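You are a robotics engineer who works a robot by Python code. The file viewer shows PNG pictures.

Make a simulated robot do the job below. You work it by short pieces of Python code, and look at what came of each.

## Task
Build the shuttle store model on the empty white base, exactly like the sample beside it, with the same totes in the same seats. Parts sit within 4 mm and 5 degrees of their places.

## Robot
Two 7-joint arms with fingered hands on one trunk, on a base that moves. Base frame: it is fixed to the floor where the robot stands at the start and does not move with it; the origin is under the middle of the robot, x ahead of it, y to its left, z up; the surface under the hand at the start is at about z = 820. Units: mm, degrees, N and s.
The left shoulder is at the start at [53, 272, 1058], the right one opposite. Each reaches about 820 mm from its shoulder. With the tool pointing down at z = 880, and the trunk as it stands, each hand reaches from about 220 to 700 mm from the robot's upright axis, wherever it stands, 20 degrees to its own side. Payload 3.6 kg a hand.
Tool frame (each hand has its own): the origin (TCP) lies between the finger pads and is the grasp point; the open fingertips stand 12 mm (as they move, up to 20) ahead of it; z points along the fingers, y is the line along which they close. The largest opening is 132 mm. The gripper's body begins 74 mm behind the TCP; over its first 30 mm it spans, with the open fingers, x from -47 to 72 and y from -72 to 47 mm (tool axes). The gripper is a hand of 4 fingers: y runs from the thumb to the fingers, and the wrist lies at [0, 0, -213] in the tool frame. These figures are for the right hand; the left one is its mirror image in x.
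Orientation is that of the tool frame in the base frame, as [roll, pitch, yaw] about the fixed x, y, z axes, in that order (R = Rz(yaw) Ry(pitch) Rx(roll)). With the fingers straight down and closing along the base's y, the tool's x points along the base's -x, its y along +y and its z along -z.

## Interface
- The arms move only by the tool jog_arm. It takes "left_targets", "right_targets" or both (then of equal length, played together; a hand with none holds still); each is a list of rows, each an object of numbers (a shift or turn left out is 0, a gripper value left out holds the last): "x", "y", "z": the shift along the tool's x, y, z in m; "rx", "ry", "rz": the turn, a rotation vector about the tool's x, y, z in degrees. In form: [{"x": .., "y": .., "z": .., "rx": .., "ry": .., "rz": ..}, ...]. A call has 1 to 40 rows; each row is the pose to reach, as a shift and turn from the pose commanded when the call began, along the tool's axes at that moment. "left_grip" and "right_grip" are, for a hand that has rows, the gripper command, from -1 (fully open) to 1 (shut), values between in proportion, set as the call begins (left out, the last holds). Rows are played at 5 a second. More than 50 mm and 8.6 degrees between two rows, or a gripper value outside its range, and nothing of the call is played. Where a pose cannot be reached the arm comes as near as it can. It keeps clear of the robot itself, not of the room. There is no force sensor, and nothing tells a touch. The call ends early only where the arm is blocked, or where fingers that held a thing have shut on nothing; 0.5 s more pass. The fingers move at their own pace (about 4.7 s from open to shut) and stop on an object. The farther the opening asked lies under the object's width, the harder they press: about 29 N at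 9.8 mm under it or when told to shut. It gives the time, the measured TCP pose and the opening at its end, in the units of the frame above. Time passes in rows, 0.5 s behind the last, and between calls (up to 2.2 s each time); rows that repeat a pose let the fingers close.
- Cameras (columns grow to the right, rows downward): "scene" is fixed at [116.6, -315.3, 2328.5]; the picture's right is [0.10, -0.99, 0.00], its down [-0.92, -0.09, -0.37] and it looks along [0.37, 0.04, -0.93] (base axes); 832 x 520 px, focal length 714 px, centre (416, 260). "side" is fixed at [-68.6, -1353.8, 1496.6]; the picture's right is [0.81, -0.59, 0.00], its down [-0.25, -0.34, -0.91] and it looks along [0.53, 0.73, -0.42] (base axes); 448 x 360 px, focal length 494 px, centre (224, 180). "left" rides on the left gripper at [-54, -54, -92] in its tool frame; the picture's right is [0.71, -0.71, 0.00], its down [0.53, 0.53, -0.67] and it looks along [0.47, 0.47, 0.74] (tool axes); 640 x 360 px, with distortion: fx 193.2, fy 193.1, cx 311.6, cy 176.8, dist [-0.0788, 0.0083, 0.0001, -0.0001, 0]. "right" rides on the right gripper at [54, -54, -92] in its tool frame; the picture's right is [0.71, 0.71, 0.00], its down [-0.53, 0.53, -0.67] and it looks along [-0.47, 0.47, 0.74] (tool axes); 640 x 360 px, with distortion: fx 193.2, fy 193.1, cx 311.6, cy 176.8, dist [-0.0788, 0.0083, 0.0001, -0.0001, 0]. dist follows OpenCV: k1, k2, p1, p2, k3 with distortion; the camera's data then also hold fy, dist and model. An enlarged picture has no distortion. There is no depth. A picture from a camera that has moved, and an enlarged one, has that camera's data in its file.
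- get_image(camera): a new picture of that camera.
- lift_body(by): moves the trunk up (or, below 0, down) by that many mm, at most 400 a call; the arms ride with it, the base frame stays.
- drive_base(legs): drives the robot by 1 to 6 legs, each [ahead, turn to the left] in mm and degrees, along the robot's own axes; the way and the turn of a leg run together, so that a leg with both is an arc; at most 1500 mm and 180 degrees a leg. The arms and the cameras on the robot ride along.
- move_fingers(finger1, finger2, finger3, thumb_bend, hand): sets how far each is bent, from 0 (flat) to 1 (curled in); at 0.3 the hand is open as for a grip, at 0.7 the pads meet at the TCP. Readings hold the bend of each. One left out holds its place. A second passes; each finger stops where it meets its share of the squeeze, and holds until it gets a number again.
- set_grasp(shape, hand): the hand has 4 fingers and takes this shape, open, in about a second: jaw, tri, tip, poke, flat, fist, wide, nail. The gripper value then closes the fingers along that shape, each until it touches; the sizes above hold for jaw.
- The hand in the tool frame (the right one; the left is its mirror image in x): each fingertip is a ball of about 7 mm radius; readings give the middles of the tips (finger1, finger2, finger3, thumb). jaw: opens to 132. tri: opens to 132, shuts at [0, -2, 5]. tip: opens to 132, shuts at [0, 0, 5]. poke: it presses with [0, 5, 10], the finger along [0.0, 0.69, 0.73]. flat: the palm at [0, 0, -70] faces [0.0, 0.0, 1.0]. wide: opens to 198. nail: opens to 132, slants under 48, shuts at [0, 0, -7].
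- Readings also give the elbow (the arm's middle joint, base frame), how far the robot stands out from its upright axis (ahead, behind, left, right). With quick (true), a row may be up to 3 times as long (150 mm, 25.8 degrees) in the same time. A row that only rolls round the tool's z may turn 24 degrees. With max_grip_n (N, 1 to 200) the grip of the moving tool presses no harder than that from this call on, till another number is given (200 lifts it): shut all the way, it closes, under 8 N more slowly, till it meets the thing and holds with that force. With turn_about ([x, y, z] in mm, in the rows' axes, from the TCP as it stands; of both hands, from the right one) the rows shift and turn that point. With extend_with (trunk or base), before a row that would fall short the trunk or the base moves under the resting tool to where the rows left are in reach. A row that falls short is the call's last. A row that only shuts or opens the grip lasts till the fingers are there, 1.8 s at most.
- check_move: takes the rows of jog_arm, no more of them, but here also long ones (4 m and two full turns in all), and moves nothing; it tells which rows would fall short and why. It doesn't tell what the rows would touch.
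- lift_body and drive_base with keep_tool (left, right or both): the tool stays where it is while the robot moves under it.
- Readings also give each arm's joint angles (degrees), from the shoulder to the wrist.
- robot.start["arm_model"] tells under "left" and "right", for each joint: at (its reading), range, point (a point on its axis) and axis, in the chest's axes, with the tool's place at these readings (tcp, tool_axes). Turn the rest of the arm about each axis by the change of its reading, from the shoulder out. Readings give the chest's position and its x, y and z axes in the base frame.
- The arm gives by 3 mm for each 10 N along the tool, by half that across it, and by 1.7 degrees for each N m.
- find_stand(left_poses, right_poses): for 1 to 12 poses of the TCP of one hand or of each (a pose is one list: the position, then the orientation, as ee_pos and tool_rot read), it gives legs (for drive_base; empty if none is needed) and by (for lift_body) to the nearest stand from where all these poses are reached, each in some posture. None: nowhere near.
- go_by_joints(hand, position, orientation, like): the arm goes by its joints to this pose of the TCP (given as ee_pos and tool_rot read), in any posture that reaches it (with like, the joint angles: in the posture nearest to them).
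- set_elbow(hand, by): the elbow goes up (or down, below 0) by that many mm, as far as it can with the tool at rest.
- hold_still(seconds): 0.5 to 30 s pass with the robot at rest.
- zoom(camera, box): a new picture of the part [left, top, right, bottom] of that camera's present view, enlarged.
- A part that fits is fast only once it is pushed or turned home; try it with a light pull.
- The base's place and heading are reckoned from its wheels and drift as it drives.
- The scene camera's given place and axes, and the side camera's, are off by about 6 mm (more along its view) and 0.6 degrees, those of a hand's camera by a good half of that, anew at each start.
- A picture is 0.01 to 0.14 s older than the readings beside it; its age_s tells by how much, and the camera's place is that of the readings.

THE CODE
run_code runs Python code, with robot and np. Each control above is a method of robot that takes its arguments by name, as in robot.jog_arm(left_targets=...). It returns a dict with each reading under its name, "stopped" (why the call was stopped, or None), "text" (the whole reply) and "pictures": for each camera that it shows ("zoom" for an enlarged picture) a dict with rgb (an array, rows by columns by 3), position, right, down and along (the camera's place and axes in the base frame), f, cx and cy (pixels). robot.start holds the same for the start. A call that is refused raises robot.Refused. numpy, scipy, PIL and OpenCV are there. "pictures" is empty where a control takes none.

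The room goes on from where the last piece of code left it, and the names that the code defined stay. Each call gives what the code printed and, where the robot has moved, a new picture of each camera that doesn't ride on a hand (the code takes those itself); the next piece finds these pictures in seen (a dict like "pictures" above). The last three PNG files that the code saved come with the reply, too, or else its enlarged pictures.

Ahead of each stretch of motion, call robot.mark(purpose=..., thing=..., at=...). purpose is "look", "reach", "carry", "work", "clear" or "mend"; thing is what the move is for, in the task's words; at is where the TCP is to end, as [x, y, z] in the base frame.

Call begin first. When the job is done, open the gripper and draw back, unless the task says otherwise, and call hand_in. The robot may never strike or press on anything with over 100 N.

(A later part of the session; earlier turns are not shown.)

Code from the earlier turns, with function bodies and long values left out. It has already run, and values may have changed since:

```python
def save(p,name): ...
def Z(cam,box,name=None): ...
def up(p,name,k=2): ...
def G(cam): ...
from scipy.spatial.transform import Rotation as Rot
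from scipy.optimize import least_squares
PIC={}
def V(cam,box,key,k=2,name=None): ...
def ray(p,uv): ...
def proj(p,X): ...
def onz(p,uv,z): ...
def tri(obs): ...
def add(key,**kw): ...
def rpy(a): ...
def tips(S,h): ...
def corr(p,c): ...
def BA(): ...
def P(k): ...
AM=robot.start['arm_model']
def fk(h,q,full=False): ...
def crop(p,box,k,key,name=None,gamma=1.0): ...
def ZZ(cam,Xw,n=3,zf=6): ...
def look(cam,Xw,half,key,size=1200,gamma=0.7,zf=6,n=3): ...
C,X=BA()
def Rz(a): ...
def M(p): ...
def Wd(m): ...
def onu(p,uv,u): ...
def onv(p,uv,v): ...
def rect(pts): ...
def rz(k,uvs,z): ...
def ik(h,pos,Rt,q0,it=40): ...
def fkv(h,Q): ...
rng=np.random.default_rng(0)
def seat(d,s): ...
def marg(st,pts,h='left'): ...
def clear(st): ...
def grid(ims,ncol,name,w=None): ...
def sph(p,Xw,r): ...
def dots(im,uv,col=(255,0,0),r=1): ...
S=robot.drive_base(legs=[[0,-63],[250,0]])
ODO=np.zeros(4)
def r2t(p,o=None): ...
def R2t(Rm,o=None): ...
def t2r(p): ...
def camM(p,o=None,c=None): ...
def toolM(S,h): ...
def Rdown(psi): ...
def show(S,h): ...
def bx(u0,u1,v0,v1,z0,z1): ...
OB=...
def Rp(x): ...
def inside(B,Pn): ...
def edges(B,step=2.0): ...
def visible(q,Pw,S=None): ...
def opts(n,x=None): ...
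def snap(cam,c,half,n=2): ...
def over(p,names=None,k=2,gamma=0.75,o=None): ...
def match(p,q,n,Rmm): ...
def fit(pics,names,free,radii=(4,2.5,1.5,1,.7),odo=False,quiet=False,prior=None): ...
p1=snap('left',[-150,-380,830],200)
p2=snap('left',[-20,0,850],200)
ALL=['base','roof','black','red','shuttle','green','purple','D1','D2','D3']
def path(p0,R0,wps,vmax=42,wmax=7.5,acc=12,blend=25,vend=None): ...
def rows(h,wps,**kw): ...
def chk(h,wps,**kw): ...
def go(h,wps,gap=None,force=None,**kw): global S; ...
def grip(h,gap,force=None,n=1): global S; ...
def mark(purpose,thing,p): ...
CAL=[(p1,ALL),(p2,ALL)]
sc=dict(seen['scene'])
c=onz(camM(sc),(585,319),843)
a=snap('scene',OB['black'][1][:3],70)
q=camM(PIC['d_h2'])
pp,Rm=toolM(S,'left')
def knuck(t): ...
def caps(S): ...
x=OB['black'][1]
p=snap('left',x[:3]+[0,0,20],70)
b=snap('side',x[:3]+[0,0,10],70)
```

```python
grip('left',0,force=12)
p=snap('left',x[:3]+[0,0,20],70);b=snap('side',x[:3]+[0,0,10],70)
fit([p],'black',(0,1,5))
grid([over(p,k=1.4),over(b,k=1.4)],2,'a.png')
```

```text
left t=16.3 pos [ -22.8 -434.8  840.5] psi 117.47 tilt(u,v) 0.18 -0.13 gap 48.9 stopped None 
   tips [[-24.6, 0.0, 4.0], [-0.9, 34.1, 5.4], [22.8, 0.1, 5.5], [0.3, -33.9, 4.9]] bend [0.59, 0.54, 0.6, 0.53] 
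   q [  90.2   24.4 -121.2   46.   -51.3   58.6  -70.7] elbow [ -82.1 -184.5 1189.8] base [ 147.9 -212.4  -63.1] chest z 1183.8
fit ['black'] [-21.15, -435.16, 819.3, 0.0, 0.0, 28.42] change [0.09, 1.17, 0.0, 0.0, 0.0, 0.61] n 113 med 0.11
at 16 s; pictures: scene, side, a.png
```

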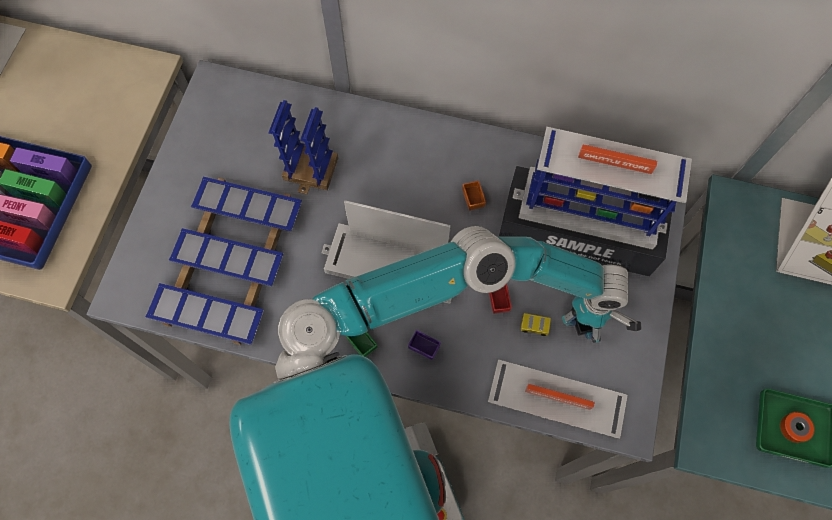

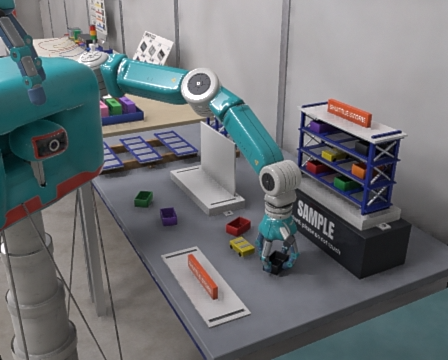

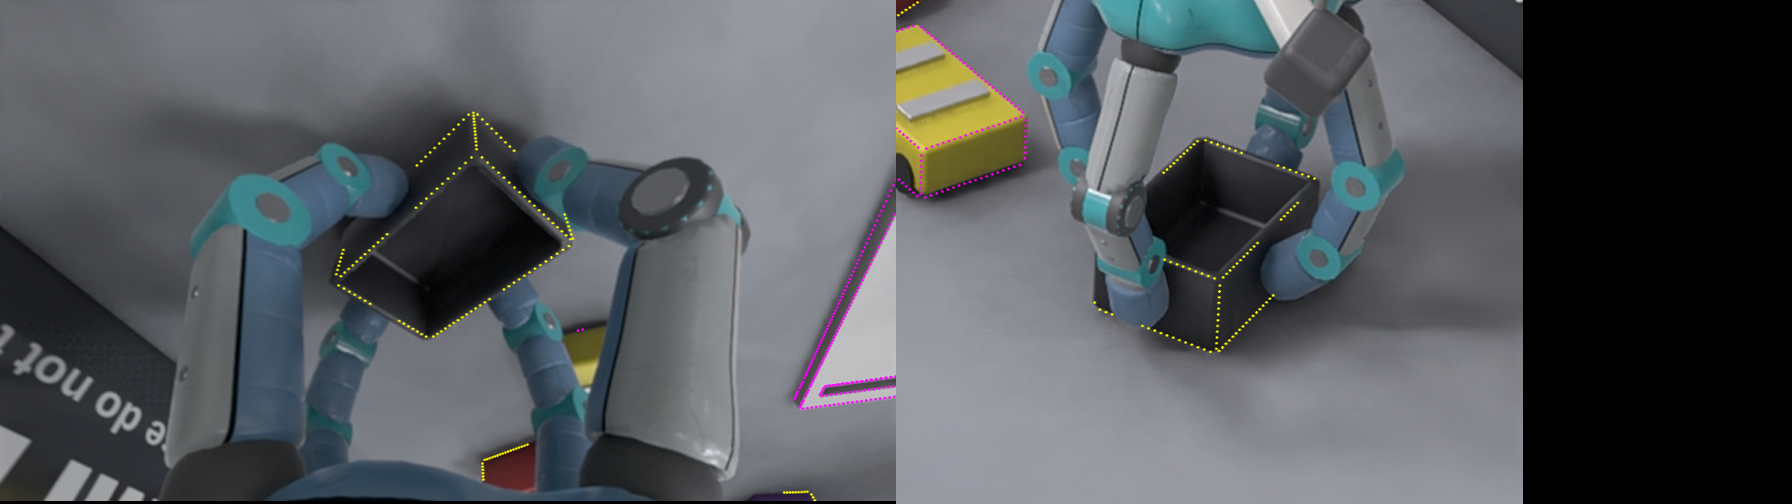

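```python
CMD={}
def cmd(h):
    return CMD.get(h) or toolM(S,h)
def upd(h,p,Rm,k=0.35):
    pm,Rs=toolM(S,h); w=Rot.from_matrix(Rs@Rm.T).as_rotvec()
    if S['stopped']: k=1
    CMD[h]=(p+k*(pm-p),Rot.from_rotvec(k*w).as_matrix()@Rm)
def rows(h,wps,**kw):
    global LAST
    p0,R0=cmd(h); Pk,Rk=path(p0,R0,wps,**kw); out=[]; LAST=(Pk[-1],Rk[-1])
    for p,Rm in zip(Pk,Rk):
        d=R0.T@(p-p0)/1000; w=np.degrees(Rot.from_matrix(R0.T@Rm).as_rotvec())
        out.append(dict(zip(('x','y','z','rx','ry','rz'),map(float,[*d,*w]))))
    return out
HELD={}
def setpose(n,p,Rm):
    psi=np.degrees(np.arctan2(Rm[1,0],Rm[0,0])); tl=np.degrees(Rot.from_matrix(Rm@Rz(psi).T).as_rotvec()); OB[n][1]=np.array([*p,tl[0],tl[1],psi])
def attach(h,n):
    p,Rm=toolM(S,h);x=OB[n][1];HELD[h]=(n,Rm.T@(x[:3]-p),Rm.T@Rp(x)); print('in hand',HELD[h][1])
def go(h,wps,gap=None,force=None,k=0.35,**kw):
    global S
    a={h+'_targets':rows(h,wps,**kw)}
    if gap is not None: a[h+'_grip']=float(np.clip(1-gap/66,-1,1))
    if force is not None: a['max_grip_n']=force
    S=robot.jog_arm(**a); show(S,h); print('   miss',toolM(S,h)[0]-wps[-1][0],'rows',len(a[h+'_targets'])); upd(h,*LAST,k=k)
    if h in HELD:
        n,t,Rr=HELD[h];p,Rm=toolM(S,h);setpose(n,p+Rm@t,Rm@Rr)
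    return S
def seatp(d,s):
    x=OB['D%d'%d][1]; return x[:3]+Rp(x)@[0,(2.5-s)*55.8,4.5]
attach('left','black')
p0=cmd('left')[0]; tg=seatp(2,4)+[0,0,21.2]
w=[(p0+[0,0,70],117.5),([10,-235,1060],160),([30,0,1068],205),([5,205,1060],245),(tg+[0,0,85],270),(tg+[0,0,14],270)]
chk('left',w,blend=[50,80,80,70,50],vmax=46)
```

```text
in hand [-1.1  1.3 21.2]
28 rows: left hand would fall short: row 20, 21, 22, 23, 24, 25, 26, 27, 28 (row 20: joint 2 at its end (1 is at the shoulder); short by 38.0 mm and 7.0 degrees; another posture of the arm reaches the last pose; with extend_with the robot looks for a place from which the rows are in reach)
left fingertips at the last pose, as now bent (base frame): [[642.0, 81.0, 878.0], [604.0, 61.0, 878.0], [635.0, 34.0, 878.0], [672.0, 51.0, 878.0]]
at 16 s; pictures: scene, side
```

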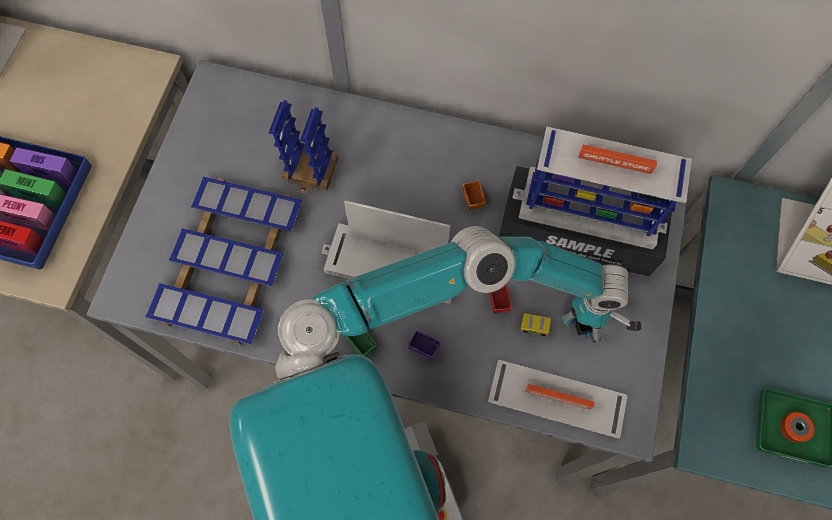

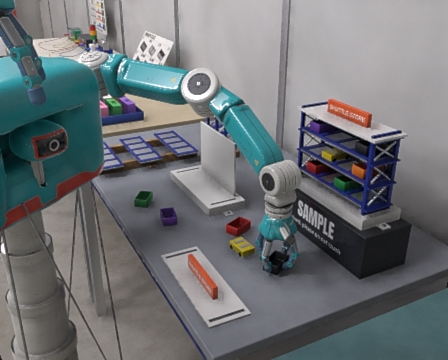

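```python
def chestM(): return r2t(S['chest position']),R2t(np.array(S['chest axes']).T)
def ikM(h,p,Rm,q0,it=40):
    c,Rc=chestM(); return ik(h,Rc.T@(np.array(p)-c),Rc.T@Rm,q0,it)
def elbM(h,q):
    c,Rc=chestM(); return c+Rc@fk(h,q,True)[2][3]
def sim(h,wps,q=None,start=None,every=2,**kw):
    q=np.array(S[h+'_joint angles']) if q is None else q
    Pk,Rk=path(*(start or cmd(h)),wps,**kw)
    for i,(p,Rm) in enumerate(zip(Pk,Rk)):
        q,ok=ikM(h,p,Rm,q)
        if i%every==0 or not ok or i==len(Pk)-1: print(i+1,p.round(),ok,q.round(),elbM(h,q).round())
    return q
sim('left',w,blend=[50,80,80,70,50],vmax=46)
def family(h,p,Rm,n=120):
    lo,hi=np.array(AM[h]['range']).T; out=[]
    for i in range(n):
        q,ok=ikM(h,p,Rm,rng.uniform(lo,hi))
        if ok and q[5]>0 and not any(np.abs(q-a).max()<12 for a in out): out.append(q)
    out.sort(key=lambda q:q[0])
    for q in out: print('   ',q.round(),elbM(h,q).round())
c,Rc=chestM(); print('shoulder',c+Rc@[25,275,25])
for s in[(2,4),(1,1),(3,2)]:
    print(s); family('left',seatp(*s)+[0,0,25],Rdown(270))
```

```text
1 [ -23. -435.  847.] True [  91.   25. -121.   47.  -51.   59.  -70.] [ -81. -185. 1194.]
3 [ -22. -430.  892.] True [  97.   29. -121.   54.  -51.   60.  -68.] [ -71. -175. 1232.]
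5 [ -14. -383.  950.] True [ 107.   41. -125.   73.  -51.   58.  -54.] [ -47. -130. 1301.]
7 [  -3. -314. 1001.] True [ 118.   54. -132.   90.  -52.   56.  -39.] [ -33.  -66. 1359.]
9 [   7. -245. 1044.] True [ 129.   65. -139.  102.  -53.   58.  -26.] [ -32.    7. 1395.]
11 [  15. -172. 1062.] True [ 139.   79. -147.  112.  -59.   62.  -12.] [ -30.   86. 1398.]
13 [  22.  -96. 1065.] True [ 146.   99. -147.  120.  -71.   75.    3.] [ -25.  182. 1342.]
15 [  27.  -21. 1067.] True [ 154.  125. -143.  125.  -83.   98.   13.] [ -43.  257. 1234.]
17 [  23.   54. 1066.] True [ 148.  143. -127.  128.  -88.  114.   17.] [ -86.  295. 1160.]
19 [  14.  128. 1063.] True [ 98. 147. -96. 129. -77.  92.  15.] [-174.  347. 1260.]
20 [   9.  165. 1060.] False [ 98. 147. -99. 126. -79.  93.  18.] [-173.  348. 1259.]
21 [  -3.  197. 1050.] False [ 75. 147. -95. 126. -75.  75.  19.] [-187.  333. 1321.]
22 [ -21.  223. 1031.] False [ 59. 147. -98. 127. -74.  59.  21.] [-187.  314. 1357.]
23 [ -46.  244. 1004.] False [ -1. 147. -87. 128.  -4.  20. -41.] [-122.  184. 1431.]
24 [-70. 263. 974.] False [-21. 147. -85. 133.  58.  24. -97.] [ -88.  142. 1419.]
25 [-82. 272. 941.] True [-19. 146. -88. 135.  61.  21. -99.] [ -89.  152. 1417.]
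27 [-86. 275. 896.] True [  -6.  136.  -95.  134.   72.   11. -113.] [ -86.  206. 1390.]
28 [-86. 275. 889.] True [  -3.  135.  -97.  133.   75.    9. -117.] [ -87.  215. 1385.]
shoulder [-287.8   68.  1208.8]
(2, 4)
    [ -64.   28.   54.  132. -113.   94.   26.] [-356.  377. 1083.]
    [ -63.  140.  -55.  132.   98.   37. -124.] [ -14.  118. 1324.]
    [ -52.   19.   62.  132. -120.  109.   19.] [-357.  339. 1014.]
    [ -31.  133.  -76.  132.   92.   20. -128.] [ -48.  178. 1362.]
    [ -11.  133.  -91.  133.   87.   12. -127.] [ -71.  207. 1373.]
    [  12.  134. -108.  132.   69.    3. -114.] [-101.  241. 1379.]
    [  18.  135. -112.  132.    4.    1.  -50.] [-110.  249. 1379.]
    [  19.  135. -113.  132.  -27.    1.  -19.] [-112.  252. 1379.]
    [  20.  135. -113.  132.  -40.    1.   -6.] [-113.  253. 1379.]
    [  22.  136. -115.  132.  -64.    2.   17.] [-117.  256. 1379.]
    [  34.  139. -123.  132.  -84.    9.   34.] [-141.  278. 1376.]
    [  42.   30.  127.  131.  123.  114. -104.] [-44.   6. 991.]
    [  53.   39.  132.  131.  116.  101. -111.] [  -6.   -1. 1050.]
    [  89.   70.  135.  129.  102.   57. -126.] [  31.   66. 1255.]
    [ 170.   90.   89.  127.   99.   12. -139.] [ -62.  216. 1374.]
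(1, 1)
    [ -64.    1.   79.  114. -116.  101.  -23.] [-472.  306. 1049.]
    [ -63.  108.  -80.  114.   87.   50. -142.] [ -62.  281. 1274.]
    [ -50.   -0.   93.  114. -126.  114.  -31.] [-439.  282.  992.]
    [ -34.  108. -110.  114.   86.   52. -142.] [ -59.  279. 1268.]
    [   0.  106. -147.  113.   86.   55. -142.] [ -52.  274. 1257.]
    [  73.  115.  146.  108.   80.   47. -140.] [ -75.  282. 1285.]
    [ 162.  114.   54.  107.   89.   53. -141.] [ -60.  273. 1264.]
(3, 2)
    [-66. 125. -51.  89.  52.  41. -76.] [ -21.  195. 1298.]
    [-65.  53.  51.  89. -98.  80.   7.] [-235.  393. 1147.]
    [ -53.   46.   59.   90. -111.   93.    4.] [-240.  378. 1084.]
    [-52. 123. -60.  90.  44.  38. -72.] [ -30.  209. 1307.]
    [ -31.   37.   75.   90. -136.  114.  -10.] [-215.  318.  993.]
    [-26. 121. -79.  90.  31.  34. -64.] [ -44.  228. 1316.]
    [ -6. 121. -95.  90.  21.  33. -58.] [ -54.  241. 1320.]
    [ 23.  43. 117.  90. 137. 114. -74.] [-43. 131. 992.]
    [ 32.  48. 124.  90. 125. 106. -82.] [ -15.  111. 1026.]
    [  36.  124. -126.   89.   -6.   31.  -40.] [ -83.  271. 1323.]
    [ 43.  55. 130.  89. 112.  95. -88.] [  11.  100. 1075.]
    [  50.  127. -134.   89.  -18.   32.  -31.] [ -99.  286. 1320.]
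    [  63.  131. -140.   88.  -34.   35.  -21.] [-119.  305. 1313.]
    [  78.  139. -142.   87.  -53.   42.   -9.] [-152.  330. 1293.]
    [107.  95. 134.  86.  53.  42. -80.] [  -9.  188. 1295.]
    [133.  99. 116.  85.  38.  36. -71.] [ -29.  215. 1312.]
    [157. 101.  98.  84.  29.  33. -64.] [ -43.  231. 1319.]
    [170. 101.  88.  84.  24.  32. -60.] [ -49.  239. 1321.]
at 16 s; pictures: none, as the robot has not moved
```

```python
def chkl(h,wps,pr=True):
    p0,R0=cmd(h); out=[]
    for p,r in wps:
        Rm=Rdown(r) if np.isscalar(r) else r
        d=R0.T@(np.array(p)-p0)/1000; w=np.degrees(Rot.from_matrix(R0.T@Rm).as_rotvec())
        out.append(dict(zip(('x','y','z','rx','ry','rz'),map(float,[*d,*w]))))
    r=robot.check_move(**{h+'_targets':out})
    if pr: print(r['text'].split('\n')[0][:260])
    return r
for U,Zz in[(70,1062),(100,1062),(130,1070)]:
    w=[(p0+[0,0,70],117.5),([25,-235,1060],160),([U,-40,Zz],200),([U-10,130,Zz-10],235),([-10,265,975],262),(tg+[0,0,50],270),(tg+[0,0,14],270)]
    print(U); chk('left',w,blend=[50,80,80,70,50,30],vmax=46)
    back=[(tg+[0,0,50],270),([-10,265,975],262),([U-10,130,Zz-10],245),([U,-40,Zz],225),([10,-235,1040],203),([-19,-248,840],203)]
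    r=chkl('left',w+back)
print(r.keys())
U=100;Zz=1062
w=[(p0+[0,0,70],117.5),([25,-235,1060],160),([U,-40,Zz],200),([U-10,130,Zz-10],235),([-10,265,975],262),(tg+[0,0,50],270),(tg+[0,0,14],270)]
q=sim('left',w,blend=[50,80,80,70,50,30],vmax=46)
```

```text
70
28 rows: left hand would fall short: row 21, 22, 23, 24, 25, 26, 27, 28 (row 21: joint 2 at its end (1 is at the shoulder); short by 16.0 mm and 3.0 degrees; another posture of the arm reaches the last pose; with extend_with the robot looks for a place from which the rows are in reach)
left fingertips at the last pose, as now bent (base frame): [[642.0, 81.0, 878.0], [604.0, 61.0, 878.0], [635.0, 34.0, 878.0], [672.0, 51.0, 878.0]]
left hand would fall short: row 5, 6, 7, 8, 9, 10 (row 5: joint 2 at its end (1 is at the shoulder); short by 122.0 mm and 20.0 degrees; another posture of the arm reaches the last pose; with extend_with the robot looks for a place from which the rows are in r
100
28 rows: left hand would fall short: row 22, 23, 24, 25, 26, 27, 28 (row 22: joint 2 at its end (1 is at the shoulder); short by 41.0 mm and 6.0 degrees; another posture of the arm reaches the last pose; with extend_with the robot looks for a place from which the rows are in reach)
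left fingertips at the last pose, as now bent (base frame): [[642.0, 81.0, 878.0], [604.0, 61.0, 878.0], [635.0, 34.0, 878.0], [672.0, 51.0, 878.0]]
left hand would fall short: row 5, 6, 7, 8, 9, 10 (row 5: joint 2 at its end (1 is at the shoulder); short by 100.0 mm and 15.0 degrees; another posture of the arm reaches the last pose; with extend_with the robot looks for a place from which the rows are in r
130
29 rows: left hand would fall short: row 23, 24, 25, 26, 27, 28, 29 (row 23: joint 2 at its end (1 is at the shoulder); short by 32.0 mm and 4.0 degrees; another posture of the arm reaches the last pose; with extend_with the robot looks for a place from which the rows are in reach)
left fingertips at the last pose, as now bent (base frame): [[642.0, 81.0, 878.0], [604.0, 61.0, 878.0], [635.0, 34.0, 878.0], [672.0, 51.0, 878.0]]
left hand would fall short: row 5, 6, 7, 8, 9, 10 (row 5: joint 2 at its end (1 is at the shoulder); short by 89.0 mm and 12.0 degrees; another posture of the arm reaches the last pose; with extend_with the robot looks for a place from which the rows are in re
dict_keys(['stopped', 'text', 'left hand would fall short', 'left fingertips at the last pose, as now bent (base frame)', 'pictures'])
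1 [ -23. -435.  847.] True [  91.   25. -121.   47.  -51.   59.  -70.] [ -81. -185. 1195.]
3 [ -22. -430.  894.] True [  97.   30. -121.   55.  -51.   60.  -68.] [ -70. -175. 1234.]
5 [  -9. -379.  952.] True [ 107.   42. -125.   74.  -51.   58.  -53.] [ -44. -127. 1303.]
7 [   7. -309. 1004.] True [ 118.   55. -132.   90.  -51.   57.  -39.] [ -30.  -60. 1359.]
9 [  26. -239. 1047.] True [ 128.   67. -139.  100.  -53.   59.  -28.] [ -28.   13. 1391.]
11 [  51. -168. 1061.] True [ 137.   79. -147.  106.  -58.   63.  -17.] [ -25.   86. 1390.]
13 [  78.  -96. 1061.] True [ 140.   96. -147.  108.  -68.   73.   -7.] [ -21.  166. 1348.]
15 [  95.  -24. 1060.] True [ 148.  115. -146.  109.  -80.   88.    3.] [ -33.  236. 1278.]
17 [  95.   48. 1057.] True [ 147.  133. -135.  112.  -90.  104.   10.] [ -64.  281. 1202.]
19 [  85.  119. 1048.] True [ 141.  146. -123.  114.  -95.  111.   14.] [-107.  310. 1158.]
21 [  48.  187. 1019.] True [ 76. 147. -99. 120. -74.  72.  15.] [-186.  335. 1315.]
22 [  23.  220. 1000.] False [ 36. 147. -90. 121. -53.  44.   3.] [-172.  268. 1404.]
23 [ -3. 250. 981.] False [ 13. 147. -90. 123. -26.  28. -19.] [-145.  217. 1428.]
24 [-35. 267. 959.] False [ -4. 147. -90. 128.  13.  20. -55.] [-119.  180. 1431.]
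25 [-68. 272. 936.] True [  3. 145. -98. 133.  15.  12. -58.] [-124.  202. 1424.]
27 [-86. 275. 896.] True [  13.  138. -108.  133.   17.    4.  -62.] [-115.  237. 1394.]
28 [-86. 275. 889.] True [  14.  137. -109.  133.   17.    3.  -62.] [-112.  241. 1388.]
at 16 s; pictures: scene, side
```

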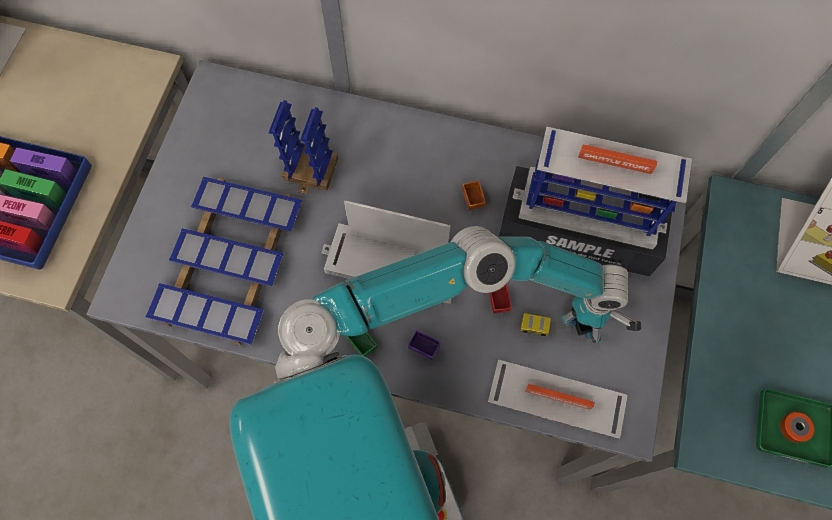

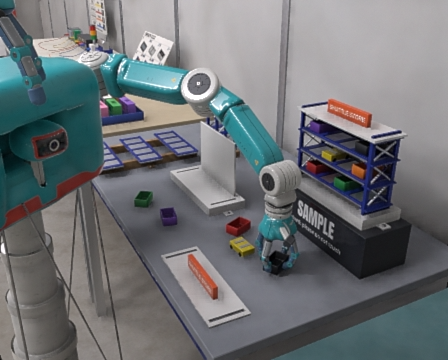

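```python
def simq(h,wps,q,start,dz=0,**kw):
    Pk,Rk=path(*start,wps,vmax=20,**kw); lo,hi=np.array(AM[h]['range']).T; Q=[];nf=0
    for p,Rm in zip(Pk,Rk):
        q,ok=ikM(h,p-[0,0,dz],Rm,q,it=15);Q.append(q);nf+=not ok
    Q=np.array(Q); mg=np.minimum(Q-lo,hi-Q).min(0)
    return q,nf,mg,np.abs(np.diff(Q,axis=0)).max()
q,nf,mg,mx=simq('left',[([11,-414,1000],113.4),([26,-414,893],113.4)],np.array([146.2,25.2,-109.9,37.5,-29.9,115,-47.1]),(np.array([-245,-374,1395.]),Rdown(125.6)),blend=80);print(q.round())
def swivel(h,q,p,Rm,dze,dz=0):
    z0=elbM(h,q)[2]
    for i in range(200):
        if abs(elbM(h,q)[2]-z0)>=abs(dze): break
        pp,Rr,pts,axs=fk(h,q,True);J=np.vstack([np.cross(axs,pp-pts).T/300,axs.T]);n=np.linalg.svd(J)[2][-1]
        if (elbM(h,q+n*.5)[2]-elbM(h,q)[2])*dze<0:n=-n
        q,ok=ikM(h,p-[0,0,dz],Rm,q+n*2)
    return q
qn=np.array(S['left_joint angles'])
for dz in(0,100,200):
  for de in(0,-50,-100,-150):
    st=(p0+[0,0,max(70,dz)],Rdown(117.5))
    q1,_,_,_=simq('left',[(st[0]-[0,0,dz-1],117.5)],qn,cmd('left'))
    q1=swivel('left',q1,*st,de,dz)
    U=70
    w=[([25,-235,1060],160),([U,-40,1062],200),([U-10,130,1052],235),([-10,265,975],262),(tg+[0,0,50],270),(tg,270)]
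    q2,nf,mg,mx=simq('left',w,q1,st,dz,blend=70)
    back=[(tg+[0,0,50],270),([-10,265,975],262),([U-10,130,1052],245),([U,-40,1062],225),([10,-235,1040],203),([-19,-248,840],203)]
    q3,nf2,mg2,mx2=simq('left',back,q2,(tg,Rdown(270)),dz,blend=70)
    print(dz,de,'start',q1.round(),(elbM('left',q1)+[0,0,dz]).round(),'\n    end',q2.round(),(elbM('left',q2)+[0,0,dz]).round(),'fails',nf,mg.round(),round(mx),'\n    back',q3.round(),(elbM('left',q3)+[0,0,dz]).round(),nf2,mg2.round(),round(mx2))
```

```text
[  94.   32. -120.   49.  -51.   62.  -80.]
0 0 start [  98.   30. -121.   54.  -50.   62.  -68.] [ -72. -175. 1243.] 
    end [  18.  134. -112.  132.   14.    1.  -60.] [-107.  251. 1376.] fails 8 [ 21.   0.   0.  10.  71.   3. 105.] 31 
    back [  56.   62.  -70.  101. -104.   76.   38.] [  27.   28. 1129.] 8 [ 62.   0.  36.  10.  60.  22. 112.] 36
0 -50 start [ 86.  33. -91.  54. -79.  75. -62.] [ -48. -155. 1193.] 
    end [  18.  134. -112.  132.   14.    1.  -60.] [-107.  251. 1376.] fails 8 [ 64.   0.  35.  10.  85.  30. 112.] 31 
    back [  56.   62.  -70.  101. -104.   76.   38.] [  27.   28. 1129.] 8 [ 62.   0.  36.  10.  60.  22. 112.] 36
0 -100 start [  74.   31.  -63.   54. -103.   88.  -62.] [ -49. -147. 1140.] 
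    end [  18.  134. -112.  132.   14.    1.  -60.] [-107.  251. 1376.] fails 8 [ 64.   0.  35.  10.  62.  14. 112.] 31 
    back [  56.   62.  -70.  101. -104.   76.   38.] [  27.   28. 1129.] 8 [ 62.   0.  36.  10.  60.  22. 112.] 36
0 -150 start [  66.   23.  -37.   54. -127.  100.  -67.] [ -71. -151. 1092.] 
    end [ -56.   22.   58.  132. -118.  103.   21.] [-359.  353. 1037.] fails 0 [  9.  45.  78.  11.  37.   0. 106.] 11 
    back [-66. 147.  39. 112. -74.  35.  33.] [ -17.   38. 1324.] 10 [  0.   0.  77.  11.  47.   0. 137.] 7
Traceback (most recent call last):
  File "code28", line 21, in <module>
    q1,_,_,_=simq('left',[(st[0]-[0,0,dz-1],117.5)],qn,cmd('left'))
             ~~~~^^^^^^^^^^^^^^^^^^^^^^^^^^^^^^^^^^^^^^^^^^^^^^^^^^
  File "code28", line 7, in simq
    return q,nf,mg,np.abs(np.diff(Q,axis=0)).max()
                   ~~~~~~~~~~~~~~~~~~~~~~~~~~~~~^^
ValueError: zero-size array to reduction operation maximum which has no identity
at 16 s; pictures: none, as the robot has not moved
```

```python
for dz in(100,200):
  for de in(0,-80,-150):
   for nm,mid in [('over',[([25,-235,1060],160),([70,-40,1062],200),([60,130,1052],235),([-10,265,975],262)]),('front',[([-80,-235,900],160),([-80,0,905],210),([-80,200,905],255)])]:
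    st=(p0+[0,0,dz],Rdown(117.5))
    q1=swivel('left',qn,*st,de,dz)
    w=mid+[(tg+[0,0,35],270),(tg,270)]
    q2,nf,mg,mx=simq('left',w,q1,st,dz,blend=70)
    back=[(tg+[0,0,35],270)]+mid[::-1]+[([-19,-248,840],203)]
    q3,nf2,mg2,mx2=simq('left',back,q2,(tg,Rdown(270)),dz,blend=70)
    print(dz,de,nm,'start',q1.round(),(elbM('left',q1)+[0,0,dz]).round(),'\n    end',q2.round(),(elbM('left',q2)+[0,0,dz]).round(),'fails',nf,mg.round(),round(mx),'\n    back',q3.round(),(elbM('left',q3)+[0,0,dz]).round(),nf2,mg2.round(),round(mx2))
```

```text
100 0 over start [  90.   24. -121.   46.  -51.   59.  -71.] [ -82. -186. 1289.] 
    end [  55.  118. -147.  121. -164.    7.  120.] [ -65.  272. 1389.] fails 3 [41.  0.  0. 21.  0. 31. 52.] 51 
    back [-66. 147.  30. 115. -81.  24.  37.] [ -16.   41. 1421.] 36 [ 0.  0.  0. 19.  0. 85. 35.] 89
100 0 front start [  90.   24. -121.   46.  -51.   59.  -71.] [ -82. -186. 1289.] 
    end [  55.  118. -147.  121. -164.    7.  120.] [ -65.  272. 1389.] fails 3 [65. 20.  0.  6.  0. 58. 52.] 20 
    back [  65.   54.  -98.   89. -100.   53.   39.] [  18.  -22. 1230.] 2 [98. 24.  0.  4.  0. 59. 54.] 7
100 -80 over start [  70.   26.  -67.   46. -104.   80.  -66.] [ -66. -154. 1209.] 
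    end [ -1. 112. -97. 122. -41. -13.   1.] [ -42.  255. 1374.] fails 0 [ 65.  12.  38.  19.  60.  25. 109.] 9 
    back [  43.   51.  -62.   88. -116.   73.   32.] [  -3.   25. 1148.] 0 [ 65.  12.  37.  18.  48.  26. 140.] 11
100 -80 front start [  70.   26.  -67.   46. -104.   80.  -66.] [ -66. -154. 1209.] 
    end [  55.  118. -147.  121. -164.    7.  120.] [ -65.  272. 1389.] fails 3 [57. 24.  0.  5.  0. 34. 52.] 30 
    back [  65.   54.  -98.   89. -100.   53.   39.] [  18.  -22. 1230.] 2 [98. 24.  0.  4.  0. 59. 54.] 7
100 -150 over start [  58.    8.   -9.   46. -161.   98.  -82.] [-127. -165. 1139.] 
    end [ -50.   15.   47.  121. -133.   93.   13.] [-372.  319. 1094.] fails 0 [15. 31. 91. 19.  3.  0. 91.] 13 
    back [  26.   35.  -30.   88. -137.   92.   18.] [ -65.   38. 1062.] 0 [ 15.  38.  91.  19.  27.   0. 154.] 5
100 -150 front start [  58.    8.   -9.   46. -161.   98.  -82.] [-127. -165. 1139.] 
    end [ -48.   13.   49.  121. -135.   95.   11.] [-373.  307. 1081.] fails 0 [18. 31. 96.  6.  0.  0. 92.] 8 
    back [  21.   22.  -13.   87. -154.  101.    4.] [-122.   21. 1021.] 0 [ 18.  36.  96.   6.  10.   0. 152.] 5
200 0 over start [  90.   24. -121.   46.  -51.   59.  -71.] [ -82. -186. 1389.] 
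    end [ -38.   89.  -49.  105. -161.   13.  115.] [ -78.  314. 1375.] fails 2 [18. 21.  0. 29.  0. 58. 48.] 85 
    back [-66. 147.  33. 119. -93.  31.  50.] [ -16.   40. 1522.] 29 [ 0.  0. 99. 25.  0. 84. 32.] 83
200 0 front start [  90.   24. -121.   46.  -51.   59.  -71.] [ -82. -186. 1389.] 
    end [ -37.   89.  -49.  105. -162.   13.  116.] [ -77.  313. 1375.] fails 0 [24. 48.  0. 21.  0. 58. 53.] 13 
    back [  39.   40.  -66.   69. -120.   62.   24.] [ -38.    1. 1200.] 0 [24. 51. 74. 21.  0. 48. 53.] 6
200 -80 over start [  70.   26.  -67.   46. -104.   80.  -66.] [ -66. -154. 1309.] 
    end [ -38.   89.  -49.  105. -161.   13.  115.] [ -78.  314. 1375.] fails 1 [18. 29. 63. 27.  0. 32. 48.] 43 
    back [-66. 147.  33. 119. -93.  31.  50.] [ -16.   40. 1522.] 29 [  0.   0. 100.  25.   0.  84.  32.] 83
200 -80 front start [  70.   26.  -67.   46. -104.   80.  -66.] [ -66. -154. 1309.] 
    end [ -40.   88.  -46.  105. -158.   14.  111.] [ -82.  317. 1374.] fails 0 [21. 50. 78. 21.  4. 35. 58.] 6 
    back [  38.   39.  -63.   68. -122.   64.   23.] [ -42.    4. 1194.] 0 [21. 52. 77. 21.  4. 46. 58.] 6
200 -150 over start [  58.    8.   -9.   46. -161.   98.  -82.] [-127. -165. 1239.] 
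    end [ -40.    7.   46.  105. -145.   84.    2.] [-370.  265. 1144.] fails 0 [25. 30. 97. 28.  1.  0. 92.] 7 
    back [  22.   19.  -18.   68. -155.   82.    2.] [-133.   10. 1117.] 0 [ 25.  30.  97.  28.   9.   0. 142.] 4
200 -150 front start [  58.    8.   -9.   46. -161.   98.  -82.] [-127. -165. 1239.] 
    end [ -39.    6.   48.  105. -146.   85.   -0.] [-370.  257. 1138.] fails 0 [26. 29. 99. 22.  0. 10. 92.] 6 
    back [  20.   13.   -8.   68. -164.   85.   -5.] [-158.    0. 1108.] 0 [ 26.  29.  99.  22.   0.  13. 136.] 6
at 16 s; pictures: none, as the robot has not moved
```

```python
def trip(a,psa,b,psb,U,Zz,upa=45,upb=40):
    a=np.array(a,float);b=np.array(b,float)
    pts=[a+[0,0,upa]]
    mids=[[U-10,-190,Zz],[U,0,Zz],[U-5,190,Zz]]
    if a[0]>150 or b[0]>150: mids=[[170,-130,1060],[90,30,1065],[55,190,1040]]
    pts+=mids if a[1]<b[1] else mids[::-1]
    pts+=[b+[0,0,upb]]; pts=np.array(pts,float); s=np.r_[0,np.cumsum(np.linalg.norm(np.diff(pts,axis=0),axis=1))]
    return [(p,psa+(psb-psa)*k/s[-1]) for p,k in zip(pts,s)]+[(b,psb)]
def series(dz,de,U,Zz,bot,mid,top,verbose=False):
    st=(p0+[0,0,dz],Rdown(117.5)); q=swivel('left',qn,*st,de,dz); ps=117.5; cur=st[0]
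    tk=lambda n:OB[n][1][:3]+[0,0,21]; sp=lambda d,s:seatp(d,s)+[0,0,21]
    seq=[(sp(top,4),270),(tk('red'),203),(sp(bot,1),360),(tk('shuttle'),183.5),(sp(mid,2),270),(tk('orange'),209),(sp(mid,4),360)]
    out=[]
    for b,pb in seq:
        w=trip(cur,ps,b,pb,U,Zz,upa=45 if len(out) else max(1,45-dz)); q,nf,mg,mx=simq('left',w,q,(cur,Rdown(ps)),dz,blend=60); cur,ps=b,pb; out.append((nf,round(mx)))
        if verbose: print(b,q.round(),(elbM('left',q)+[0,0,dz]).round(),nf,mg.round(),round(mx))
    return out
for dz in(0,60,110):
  for de in(-90,-120,-150):
    for U,Zz in[(-72,905),(60,1060)]:
        print(dz,de,U,series(dz,de,U,Zz,1,3,2))
```

```text
0 -90 -72 [(8, 35), (17, 20), (13, 9), (16, 20), (16, 9), (9, 7), (8, 10)]
0 -90 60 [(9, 41), (9, 44), (11, 46), (11, 47), (5, 11), (1, 17), (0, 6)]
0 -120 -72 [(5, 23), (13, 15), (13, 9), (16, 20), (16, 9), (9, 7), (8, 10)]
0 -120 60 [(0, 10), (9, 6), (8, 5), (12, 9), (11, 4), (9, 7), (8, 10)]
0 -150 -72 [(5, 23), (13, 15), (13, 9), (16, 20), (16, 9), (9, 7), (8, 10)]
0 -150 60 [(0, 11), (9, 6), (8, 5), (12, 9), (11, 4), (9, 7), (8, 10)]
60 -90 -72 [(0, 11), (0, 9), (4, 73), (17, 15), (16, 17), (11, 8), (10, 8)]
60 -90 60 [(0, 7), (11, 16), (10, 6), (0, 14), (0, 16), (11, 25), (10, 8)]
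60 -120 -72 [(0, 9), (0, 5), (0, 6), (0, 5), (0, 5), (11, 8), (10, 8)]
60 -120 60 [(0, 7), (0, 8), (0, 8), (0, 9), (0, 19), (0, 13), (0, 14)]
60 -150 -72 [(0, 10), (0, 5), (0, 6), (0, 5), (0, 5), (11, 8), (10, 8)]
60 -150 60 [(0, 14), (0, 8), (0, 8), (0, 9), (0, 19), (0, 13), (0, 14)]
110 -90 -72 [(4, 42), (3, 7), (9, 84), (0, 15), (0, 8), (13, 6), (12, 7)]
110 -90 60 [(0, 7), (0, 15), (0, 15), (0, 6), (0, 9), (0, 9), (0, 8)]
110 -120 -72 [(0, 8), (0, 5), (0, 5), (0, 5), (0, 5), (0, 10), (0, 10)]
110 -120 60 [(0, 7), (0, 5), (0, 5), (0, 5), (0, 6), (0, 6), (0, 7)]
110 -150 -72 [(0, 8), (0, 5), (0, 5), (0, 5), (0, 5), (0, 7), (0, 7)]
110 -150 60 [(0, 11), (0, 5), (0, 5), (0, 5), (0, 6), (0, 6), (0, 7)]
at 16 s; pictures: none, as the robot has not moved
```

```python
for dz,U,Zz in[(110,-72,905),(100,-72,905)]:
    print(dz); series(dz,-125,U,Zz,1,3,2,True)
st=(p0+[0,0,105],Rdown(117.5)); q=swivel('left',qn,*st,-125,105); print(q.round(),elbM('left',q)+[0,0,105])
```

```text
110
[-85.6 274.5 874.8] [ -53.   18.   43.  119. -131.   88.   16.] [-367.  333. 1119.] 0 [ 12.  41. 102.   9.  22.   5. 102.] 8
[ -18.5 -247.5  840.3] [  22.   26.  -19.   86. -148.   97.    9.] [-104.   29. 1042.] 0 [ 12.  41. 102.   9.  15.   0. 141.] 5
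[-219.7  442.   874.8] [ -57.   -1.   68.  103. -127.   87.   62.] [-461.  285. 1122.] 0 [  6.  22.  77.   9.  13.   0. 108.] 5
[ -56.8 -335.1  840.3] [  36.   21.  -31.   71. -144.   91.   -2.] [-100.  -49. 1069.] 0 [  6.  22.  77.   9.  17.   1. 107.] 5
[ 49.  386.1 874.8] [ -46.   44.   45.   78. -115.   79.   -0.] [-231.  359. 1157.] 0 [ 10.  45. 100.   9.  20.   5. 146.] 5
[ 212.4 -136.5  840.3] [  39.   48.  -31.   39. -118.   74.  -19.] [  -8.   27. 1148.] 0 [ 14.  65.  96.  28.  46.  15. 138.] 7
[ 49.1 274.5 874.8] [ -40.   40.   40.   96. -124.   86.  108.] [-230.  340. 1126.] 0 [21. 63. 98. 27. 40. 12. 62.] 7
100
[-85.6 274.5 874.8] [ -53.   17.   45.  121. -131.   90.   16.] [-369.  331. 1107.] 0 [ 12.  40. 100.   8.  23.   3. 102.] 8
[ -18.5 -247.5  840.3] [  23.   29.  -21.   87. -145.   98.   11.] [ -93.   32. 1039.] 0 [ 12.  41. 100.   7.  18.   0. 139.] 5
[-219.7  442.   874.8] [ -60.   -0.   66.  104. -124.   86.   64.] [-465.  293. 1125.] 0 [  3.  23.  79.   7.  17.   0. 106.] 5
[ -56.8 -335.1  840.3] [  37.   23.  -34.   73. -141.   92.    0.] [ -91.  -48. 1066.] 0 [  3.  23.  79.   7.  21.   1. 105.] 5
[ 49.  386.1 874.8] [ -48.   45.   44.   79. -113.   78.    1.] [-230.  366. 1161.] 0 [  8.  47. 100.   8.  23.   5. 142.] 5
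[ 212.4 -136.5  840.3] [  39.   50.  -35.   42. -114.   74.  -17.] [  -3.   35. 1145.] 0 [ 11.  57.  95.  27.  50.  17. 138.] 10
[ 49.1 274.5 874.8] [ -45.   45.   37.   97. -119.   81.  112.] [-223.  356. 1145.] 0 [15. 59. 97. 27. 45. 15. 58.] 9
[  62.   18.  -36.   46. -133.   92.  -72.] [ -90.9 -153.6 1169.1]
at 16 s; pictures: none, as the robot has not moved
```

```python
def sync(h):
    CMD.pop(h,None)
    if h in HELD:
        n,t,Rr=HELD[h];p,Rm=toolM(S,h);setpose(n,p+Rm@t,Rm@Rr)
mark('carry','black tote',tg)
S=robot.lift_body(by=110); show(S,'left')
S=robot.set_elbow(hand='left',by=-120); show(S,'left'); sync('left'); print(S['chest axes'],S['chest position'])
w=[([-75,-190,925],165),([-72,0,905],205),([-76,190,910],250),(tg+[0,0,40],270),(tg+[0,0,14],270)]
chk('left',w,blend=[70,70,45,24],vmax=44)
q=sim('left',w,blend=[70,70,45,24],vmax=44)
```

```text
left t=18.2 pos [ -21.  -435.4  949.1] psi 117.47 tilt(u,v) 0.18 -0.13 gap 49.0 stopped None 
   tips [[-24.6, 0.0, 4.0], [-0.9, 34.1, 5.4], [22.8, 0.1, 5.5], [0.3, -33.9, 4.9]] bend [0.59, 0.54, 0.61, 0.53] 
   q [ 81.6  25.8 -99.9  43.5 -72.8  66.9 -67.4] elbow [ -73.2 -173.8 1266.3] base [ 147.9 -212.4  -63.1] chest z 1294.5
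left t=20.6 pos [ -21.  -434.8  949.6] psi 117.47 tilt(u,v) 0.27 -0.09 gap 49.0 stopped None 
   tips [[-24.6, 0.0, 4.0], [-0.9, 34.1, 5.4], [22.8, 0.1, 5.5], [0.3, -33.9, 4.9]] bend [0.59, 0.54, 0.6, 0.53] 
   q [  59.4   12.7  -22.3   43.1 -146.8   94.7  -77.2] elbow [-110.5 -158.5 1166.4] base [ 147.9 -212.4  -63.1] chest z 1293.8
[[0.4524, -0.8918, -0.0037], [0.8918, 0.4524, -0.0001], [0.0018, -0.0033, 1.0]] [149.4, -215.1, 1293.8]
25 rows: every row is in reach
left fingertips at the last pose, as now bent (base frame): [[640.0, 81.0, 878.0], [603.0, 61.0, 878.0], [633.0, 33.0, 878.0], [670.0, 51.0, 878.0]]
1 [ -22. -429.  949.] True [  58.   13.  -22.   46. -147.   96.  -76.] [-110. -154. 1159.]
3 [ -32. -387.  945.] True [  48.   17.  -21.   65. -148.  103.  -64.] [-101. -110. 1116.]
5 [ -48. -314.  937.] True [  34.   19.  -17.   87. -150.  112.  -48.] [-106.  -43. 1066.]
7 [ -64. -238.  930.] True [  22.   27.  -18.  105. -145.  114.  -29.] [-102.   32. 1045.]
9 [ -73. -165.  922.] True [  10.   32.  -14.  118. -143.  115.  -14.] [-112.  104. 1036.]
11 [-74. -95. 915.] True [  -3.   33.   -6.  126. -144.  114.   -6.] [-143.  169. 1032.]
13 [-73. -26. 908.] True [ -16.   33.    4.  131. -144.  111.   -1.] [-184.  228. 1039.]
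15 [-73.  39. 906.] True [ -27.   30.   14.  134. -143.  108.    4.] [-232.  272. 1052.]
17 [-74. 101. 908.] True [ -36.   26.   25.  135. -141.  105.    7.] [-278.  299. 1067.]
19 [-75. 163. 909.] True [ -43.   22.   35.  133. -137.  102.    9.] [-319.  314. 1082.]
21 [-80. 225. 912.] True [ -48.   18.   44.  129. -134.  100.   12.] [-352.  320. 1094.]
23 [-85. 271. 908.] True [ -50.   15.   50.  124. -132.   98.   14.] [-370.  319. 1099.]
25 [-86. 275. 889.] True [ -49.   14.   49.  122. -134.   95.   12.] [-372.  314. 1095.]
at 21 s; pictures: scene, side
```

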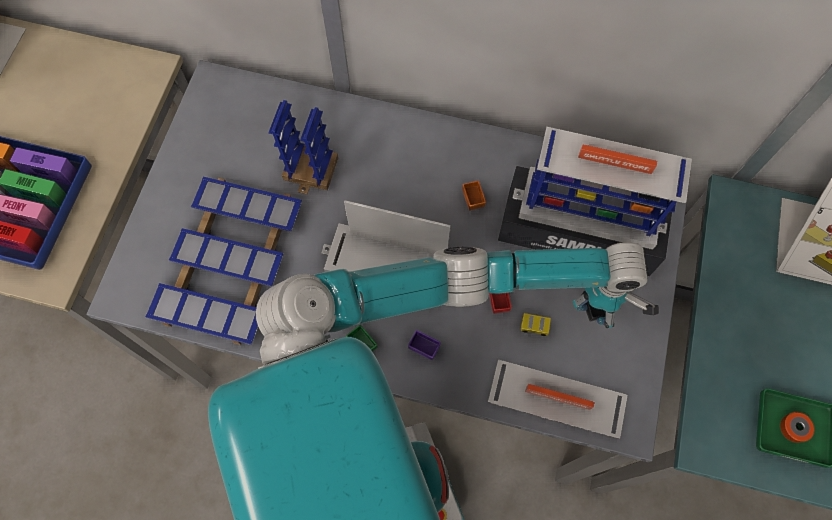

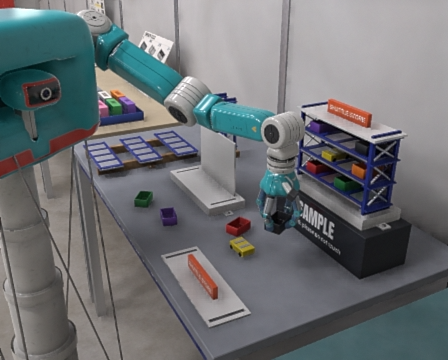

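```python
def ok(h,wps,**kw):
    r=robot.check_move(**{h+'_targets':rows(h,wps,**kw)})['text'].split('\n')[0]
    if not r.startswith('every'): print(r); raise RuntimeError('not in reach')
w=[([-85,-190,925],165),([-86,0,905],205),([-86,190,910],250),(tg+[0,0,40],270),(tg+[0,0,14],270)]
ok('left',w,blend=[70,70,45,24],vmax=44)
go('left',w,blend=[70,70,45,24],vmax=44)
def inspect(n,d,s):
    global p,pa
    c=toolM(S,'left')[0]-[0,0,15]
    p=snap('left',c,75); pw=snap('left',c-[0,0,0],(170,100))
    o=fit([p,pw],['D%d'%d],(0,1,2),odo=True,radii=(5,3,2,1.2,.7))
    old=ODO.copy(); ODO[:]=o; OB[n][1][:3]+=(o-old)[:3]
    fit([p],n,(0,1,5),radii=(2.5,1.5,1,.7)); im=over(p,k=1.4)
    e=OB[n][1][:3]-seatp(d,s); ey=(OB[n][1][5]-OB['D%d'%d][1][5]+90)%180-90
    ODO[:]=old; print('tote minus seat',e,'yaw %.1f'%ey)
    a=snap('scene',c,70);b=snap('side',c,70)
    grid([im,over(a,k=.97),over(b,k=1.4)],2,'a.png'); CAL.append((pw,['D%d'%d]))
    return e,ey
e,ey=inspect('black',2,4)
```

```text
left t=26.8 pos [-87.8 274.4 883.8] psi 270.27 tilt(u,v) 0.10 0.00 gap 49.0 stopped None 
   tips [[-24.6, 0.0, 4.0], [-0.9, 34.1, 5.4], [22.8, 0.1, 5.5], [0.3, -33.9, 4.9]] bend [0.59, 0.54, 0.6, 0.53] 
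   q [ -57.1   22.2   40.4  120.8 -128.5   85.1   20.5] elbow [-361.8  352.4 1141.2] base [ 147.9 -212.4  -63.1] chest z 1294.0
   miss [-2.2 -0.2 -5.2] rows 25
fit odo ['D2'] [-5.28, 6.77, 0.58, 0.14] change [-4.18, -2.03, 0.08, 0.0] n 397 med 0.13
fit ['black'] [-93.42, 274.06, 862.68, 0.2, -0.2, -179.42] change [-0.17, 0.58, 0.0, 0.0, 0.0, -0.64] n 116 med 0.09
tote minus seat [-7.9 -0.5  8.9] yaw 0.8
at 27 s; pictures: scene, side, a.png
```

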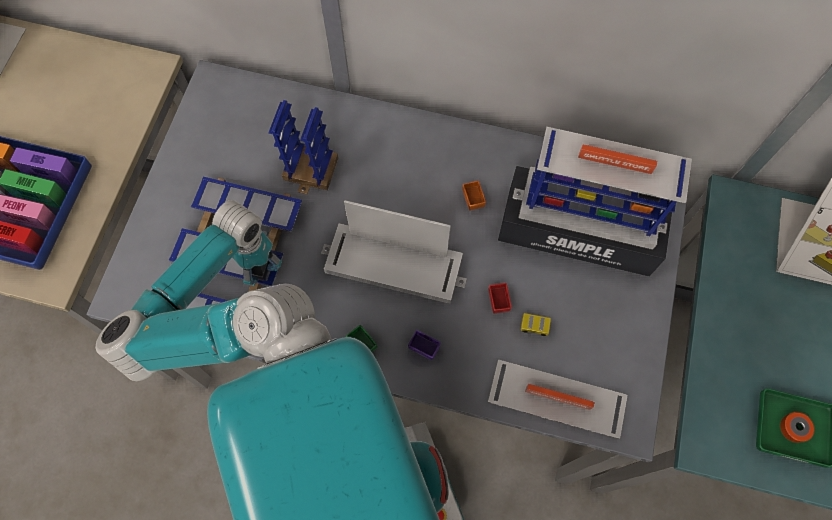

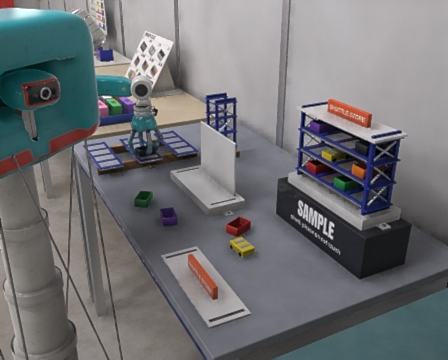

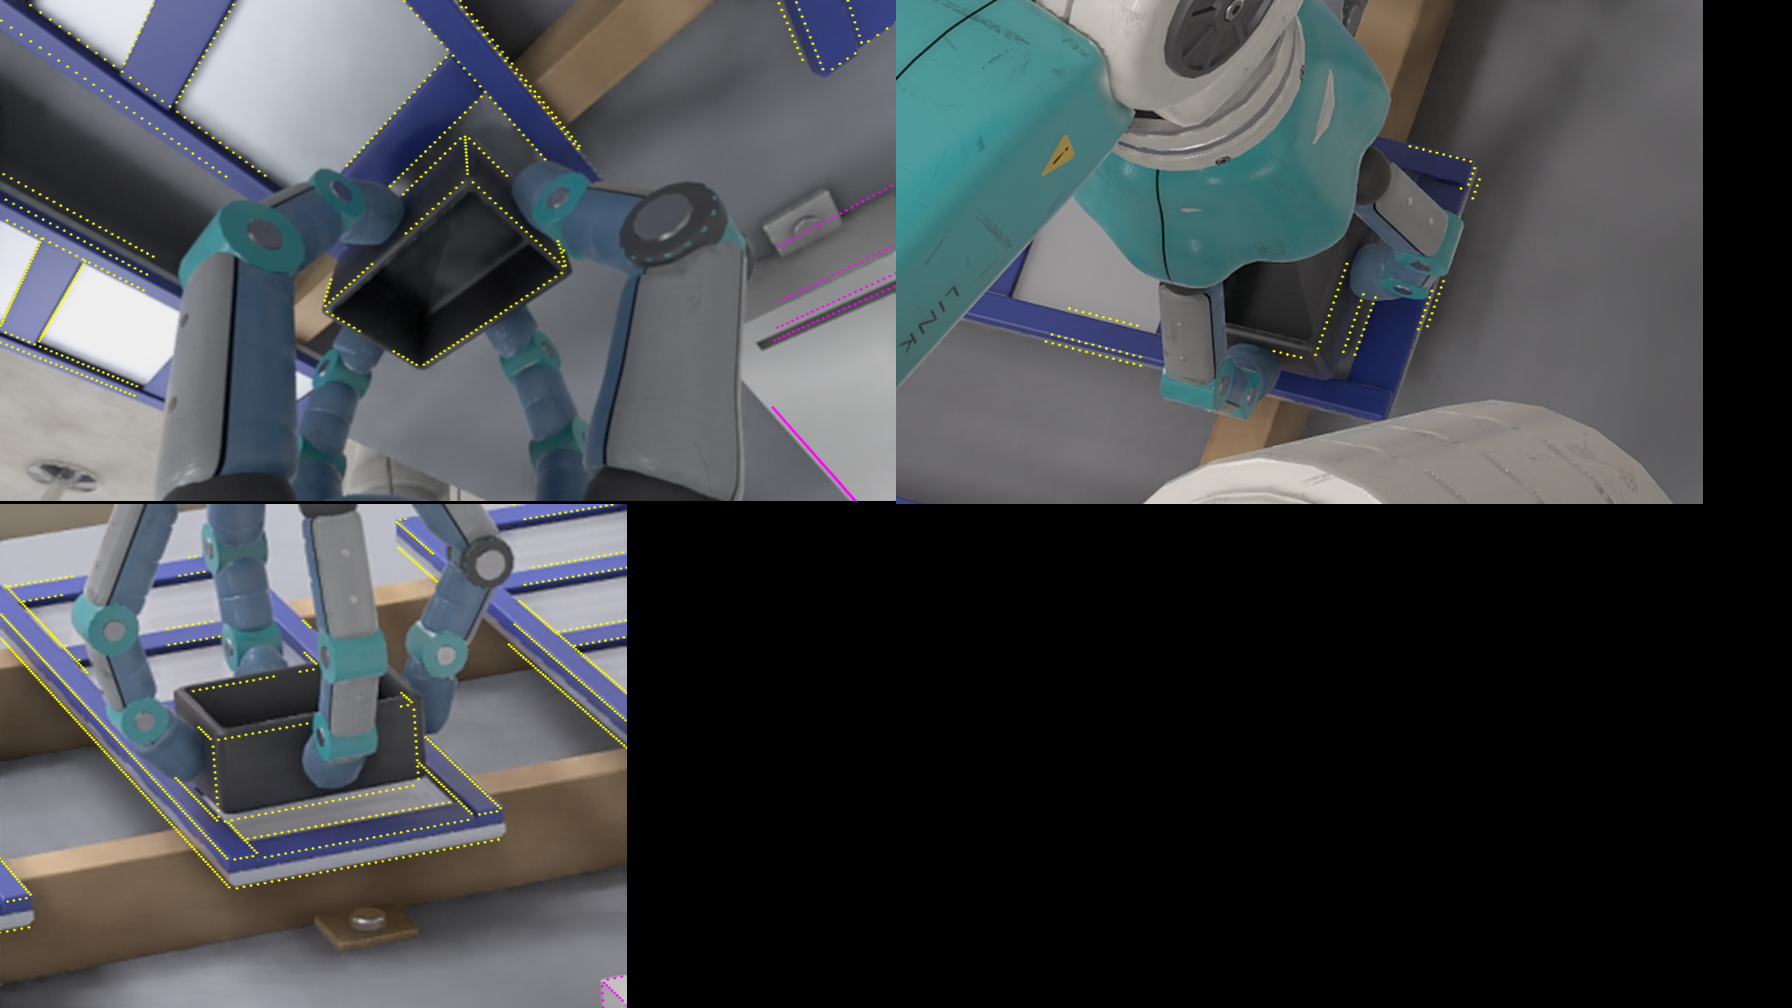

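```python
import copy
def campose(pics,names,radii=(4,2.5,1.5,1),c0=None,o=None):
    """true pose of a hand camera from pictures of known things"""
    h=pics[0]['cam']; c=(C[h] if c0 is None else c0).copy(); cs=c.copy()
    for Rmm in radii:
        ms=[(p,n,match(p,camM(p,o,c),n,Rmm)) for p in pics for n in names]; ms=[(p,opts(n)[0][m[0]],m) for p,n,m in ms if m is not None and len(m[0])]
        def f(z): return np.concatenate([((proj(camM(p,o,z),Pw)-m[1])*m[2]).sum(1)/m[3]*m[4] for p,Pw,m in ms]+[(z-cs)*[.03,.03,.03,.3,.3,.3]])
        s=least_squares(f,c,loss='cauchy',f_scale=Rmm/4); c=s.x
    q=camM(pics[0],o,c); print('campose',np.round(c-C[h],2).tolist(),'n',len(s.fun),'med %.2f'%np.median(np.abs(s.fun)))
    return q['position'],np.stack([q['right'],q['down'],q['along']],1),c
PAIRS=[]
keep=copy.deepcopy(OB)
OB['black'][1]=np.array([25.8,-414.43,819.3,0,0,23.42]); PAIRS.append((p1,*campose([p1,p2],ALL)[:2],2.0))
OB['black'][1]=np.array([-21.24,-436.33,819.3,0,0,27.82]); pb=CAL[2][0]; PAIRS.append((pb,*campose([pb],['black','purple','roof'])[:2],3.0))
OB.update(keep)
pw=CAL[-1][0]; pw2=snap('left',[-20,60,850],150)
cp=campose([p,pw,pw2],['D1','D2','D3','base','green','purple'],o=np.array([-5.28,6.77,0.58,0.14])); PAIRS.append((p,*cp[:2],1.0))
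for pp,pos,Rm,wt in PAIRS:
    q=camM(pp); print(pos-q['position'],np.degrees(Rot.from_matrix(Rm@np.stack([q['right'],q['down'],q['along']],1).T).as_rotvec()).round(2).tolist())
c=toolM(S,'left')[0]-[0,0,15]; a=snap('scene',c,70);b=snap('side',c,70); a['S']=None
fit([a,b],'black',(0,1,2,5),radii=(3,2,1.2,.7))
old=C['left'].copy();C['left']=cp[2];oo=np.array([-5.28,6.77,0.58,0.14])
grid([over(p,k=1.4,o=oo),over(pw,k=1.4,o=oo),over(a,['black'],k=.97),over(b,k=1.4)],2,'a.png');C['left']=old
```

```text
campose [-0.37, -3.91, 0.67, -0.27, 0.07, 0.02] n 3844 med 0.34
campose [-1.65, 4.26, -0.32, 1.22, 0.34, 0.46] n 158 med 0.09
campose [0.95, -2.01, -0.42, -0.53, -0.16, -0.63] n 2008 med 0.30
[-0.  -2.5 -3.1] [0.28, 0.02, 0.04]
[2.6 2.2 3.1] [-0.93, 0.97, -0.12]
[-2.3 -1.4 -1. ] [0.01, 0.76, 0.37]
fit ['black'] [-91.74, 273.75, 864.55, 0.2, -0.2, -179.29] change [1.68, -0.31, 1.88, 0.0, 0.0, 0.13] n 183 med 0.08
at 27 s; pictures: a.png
```

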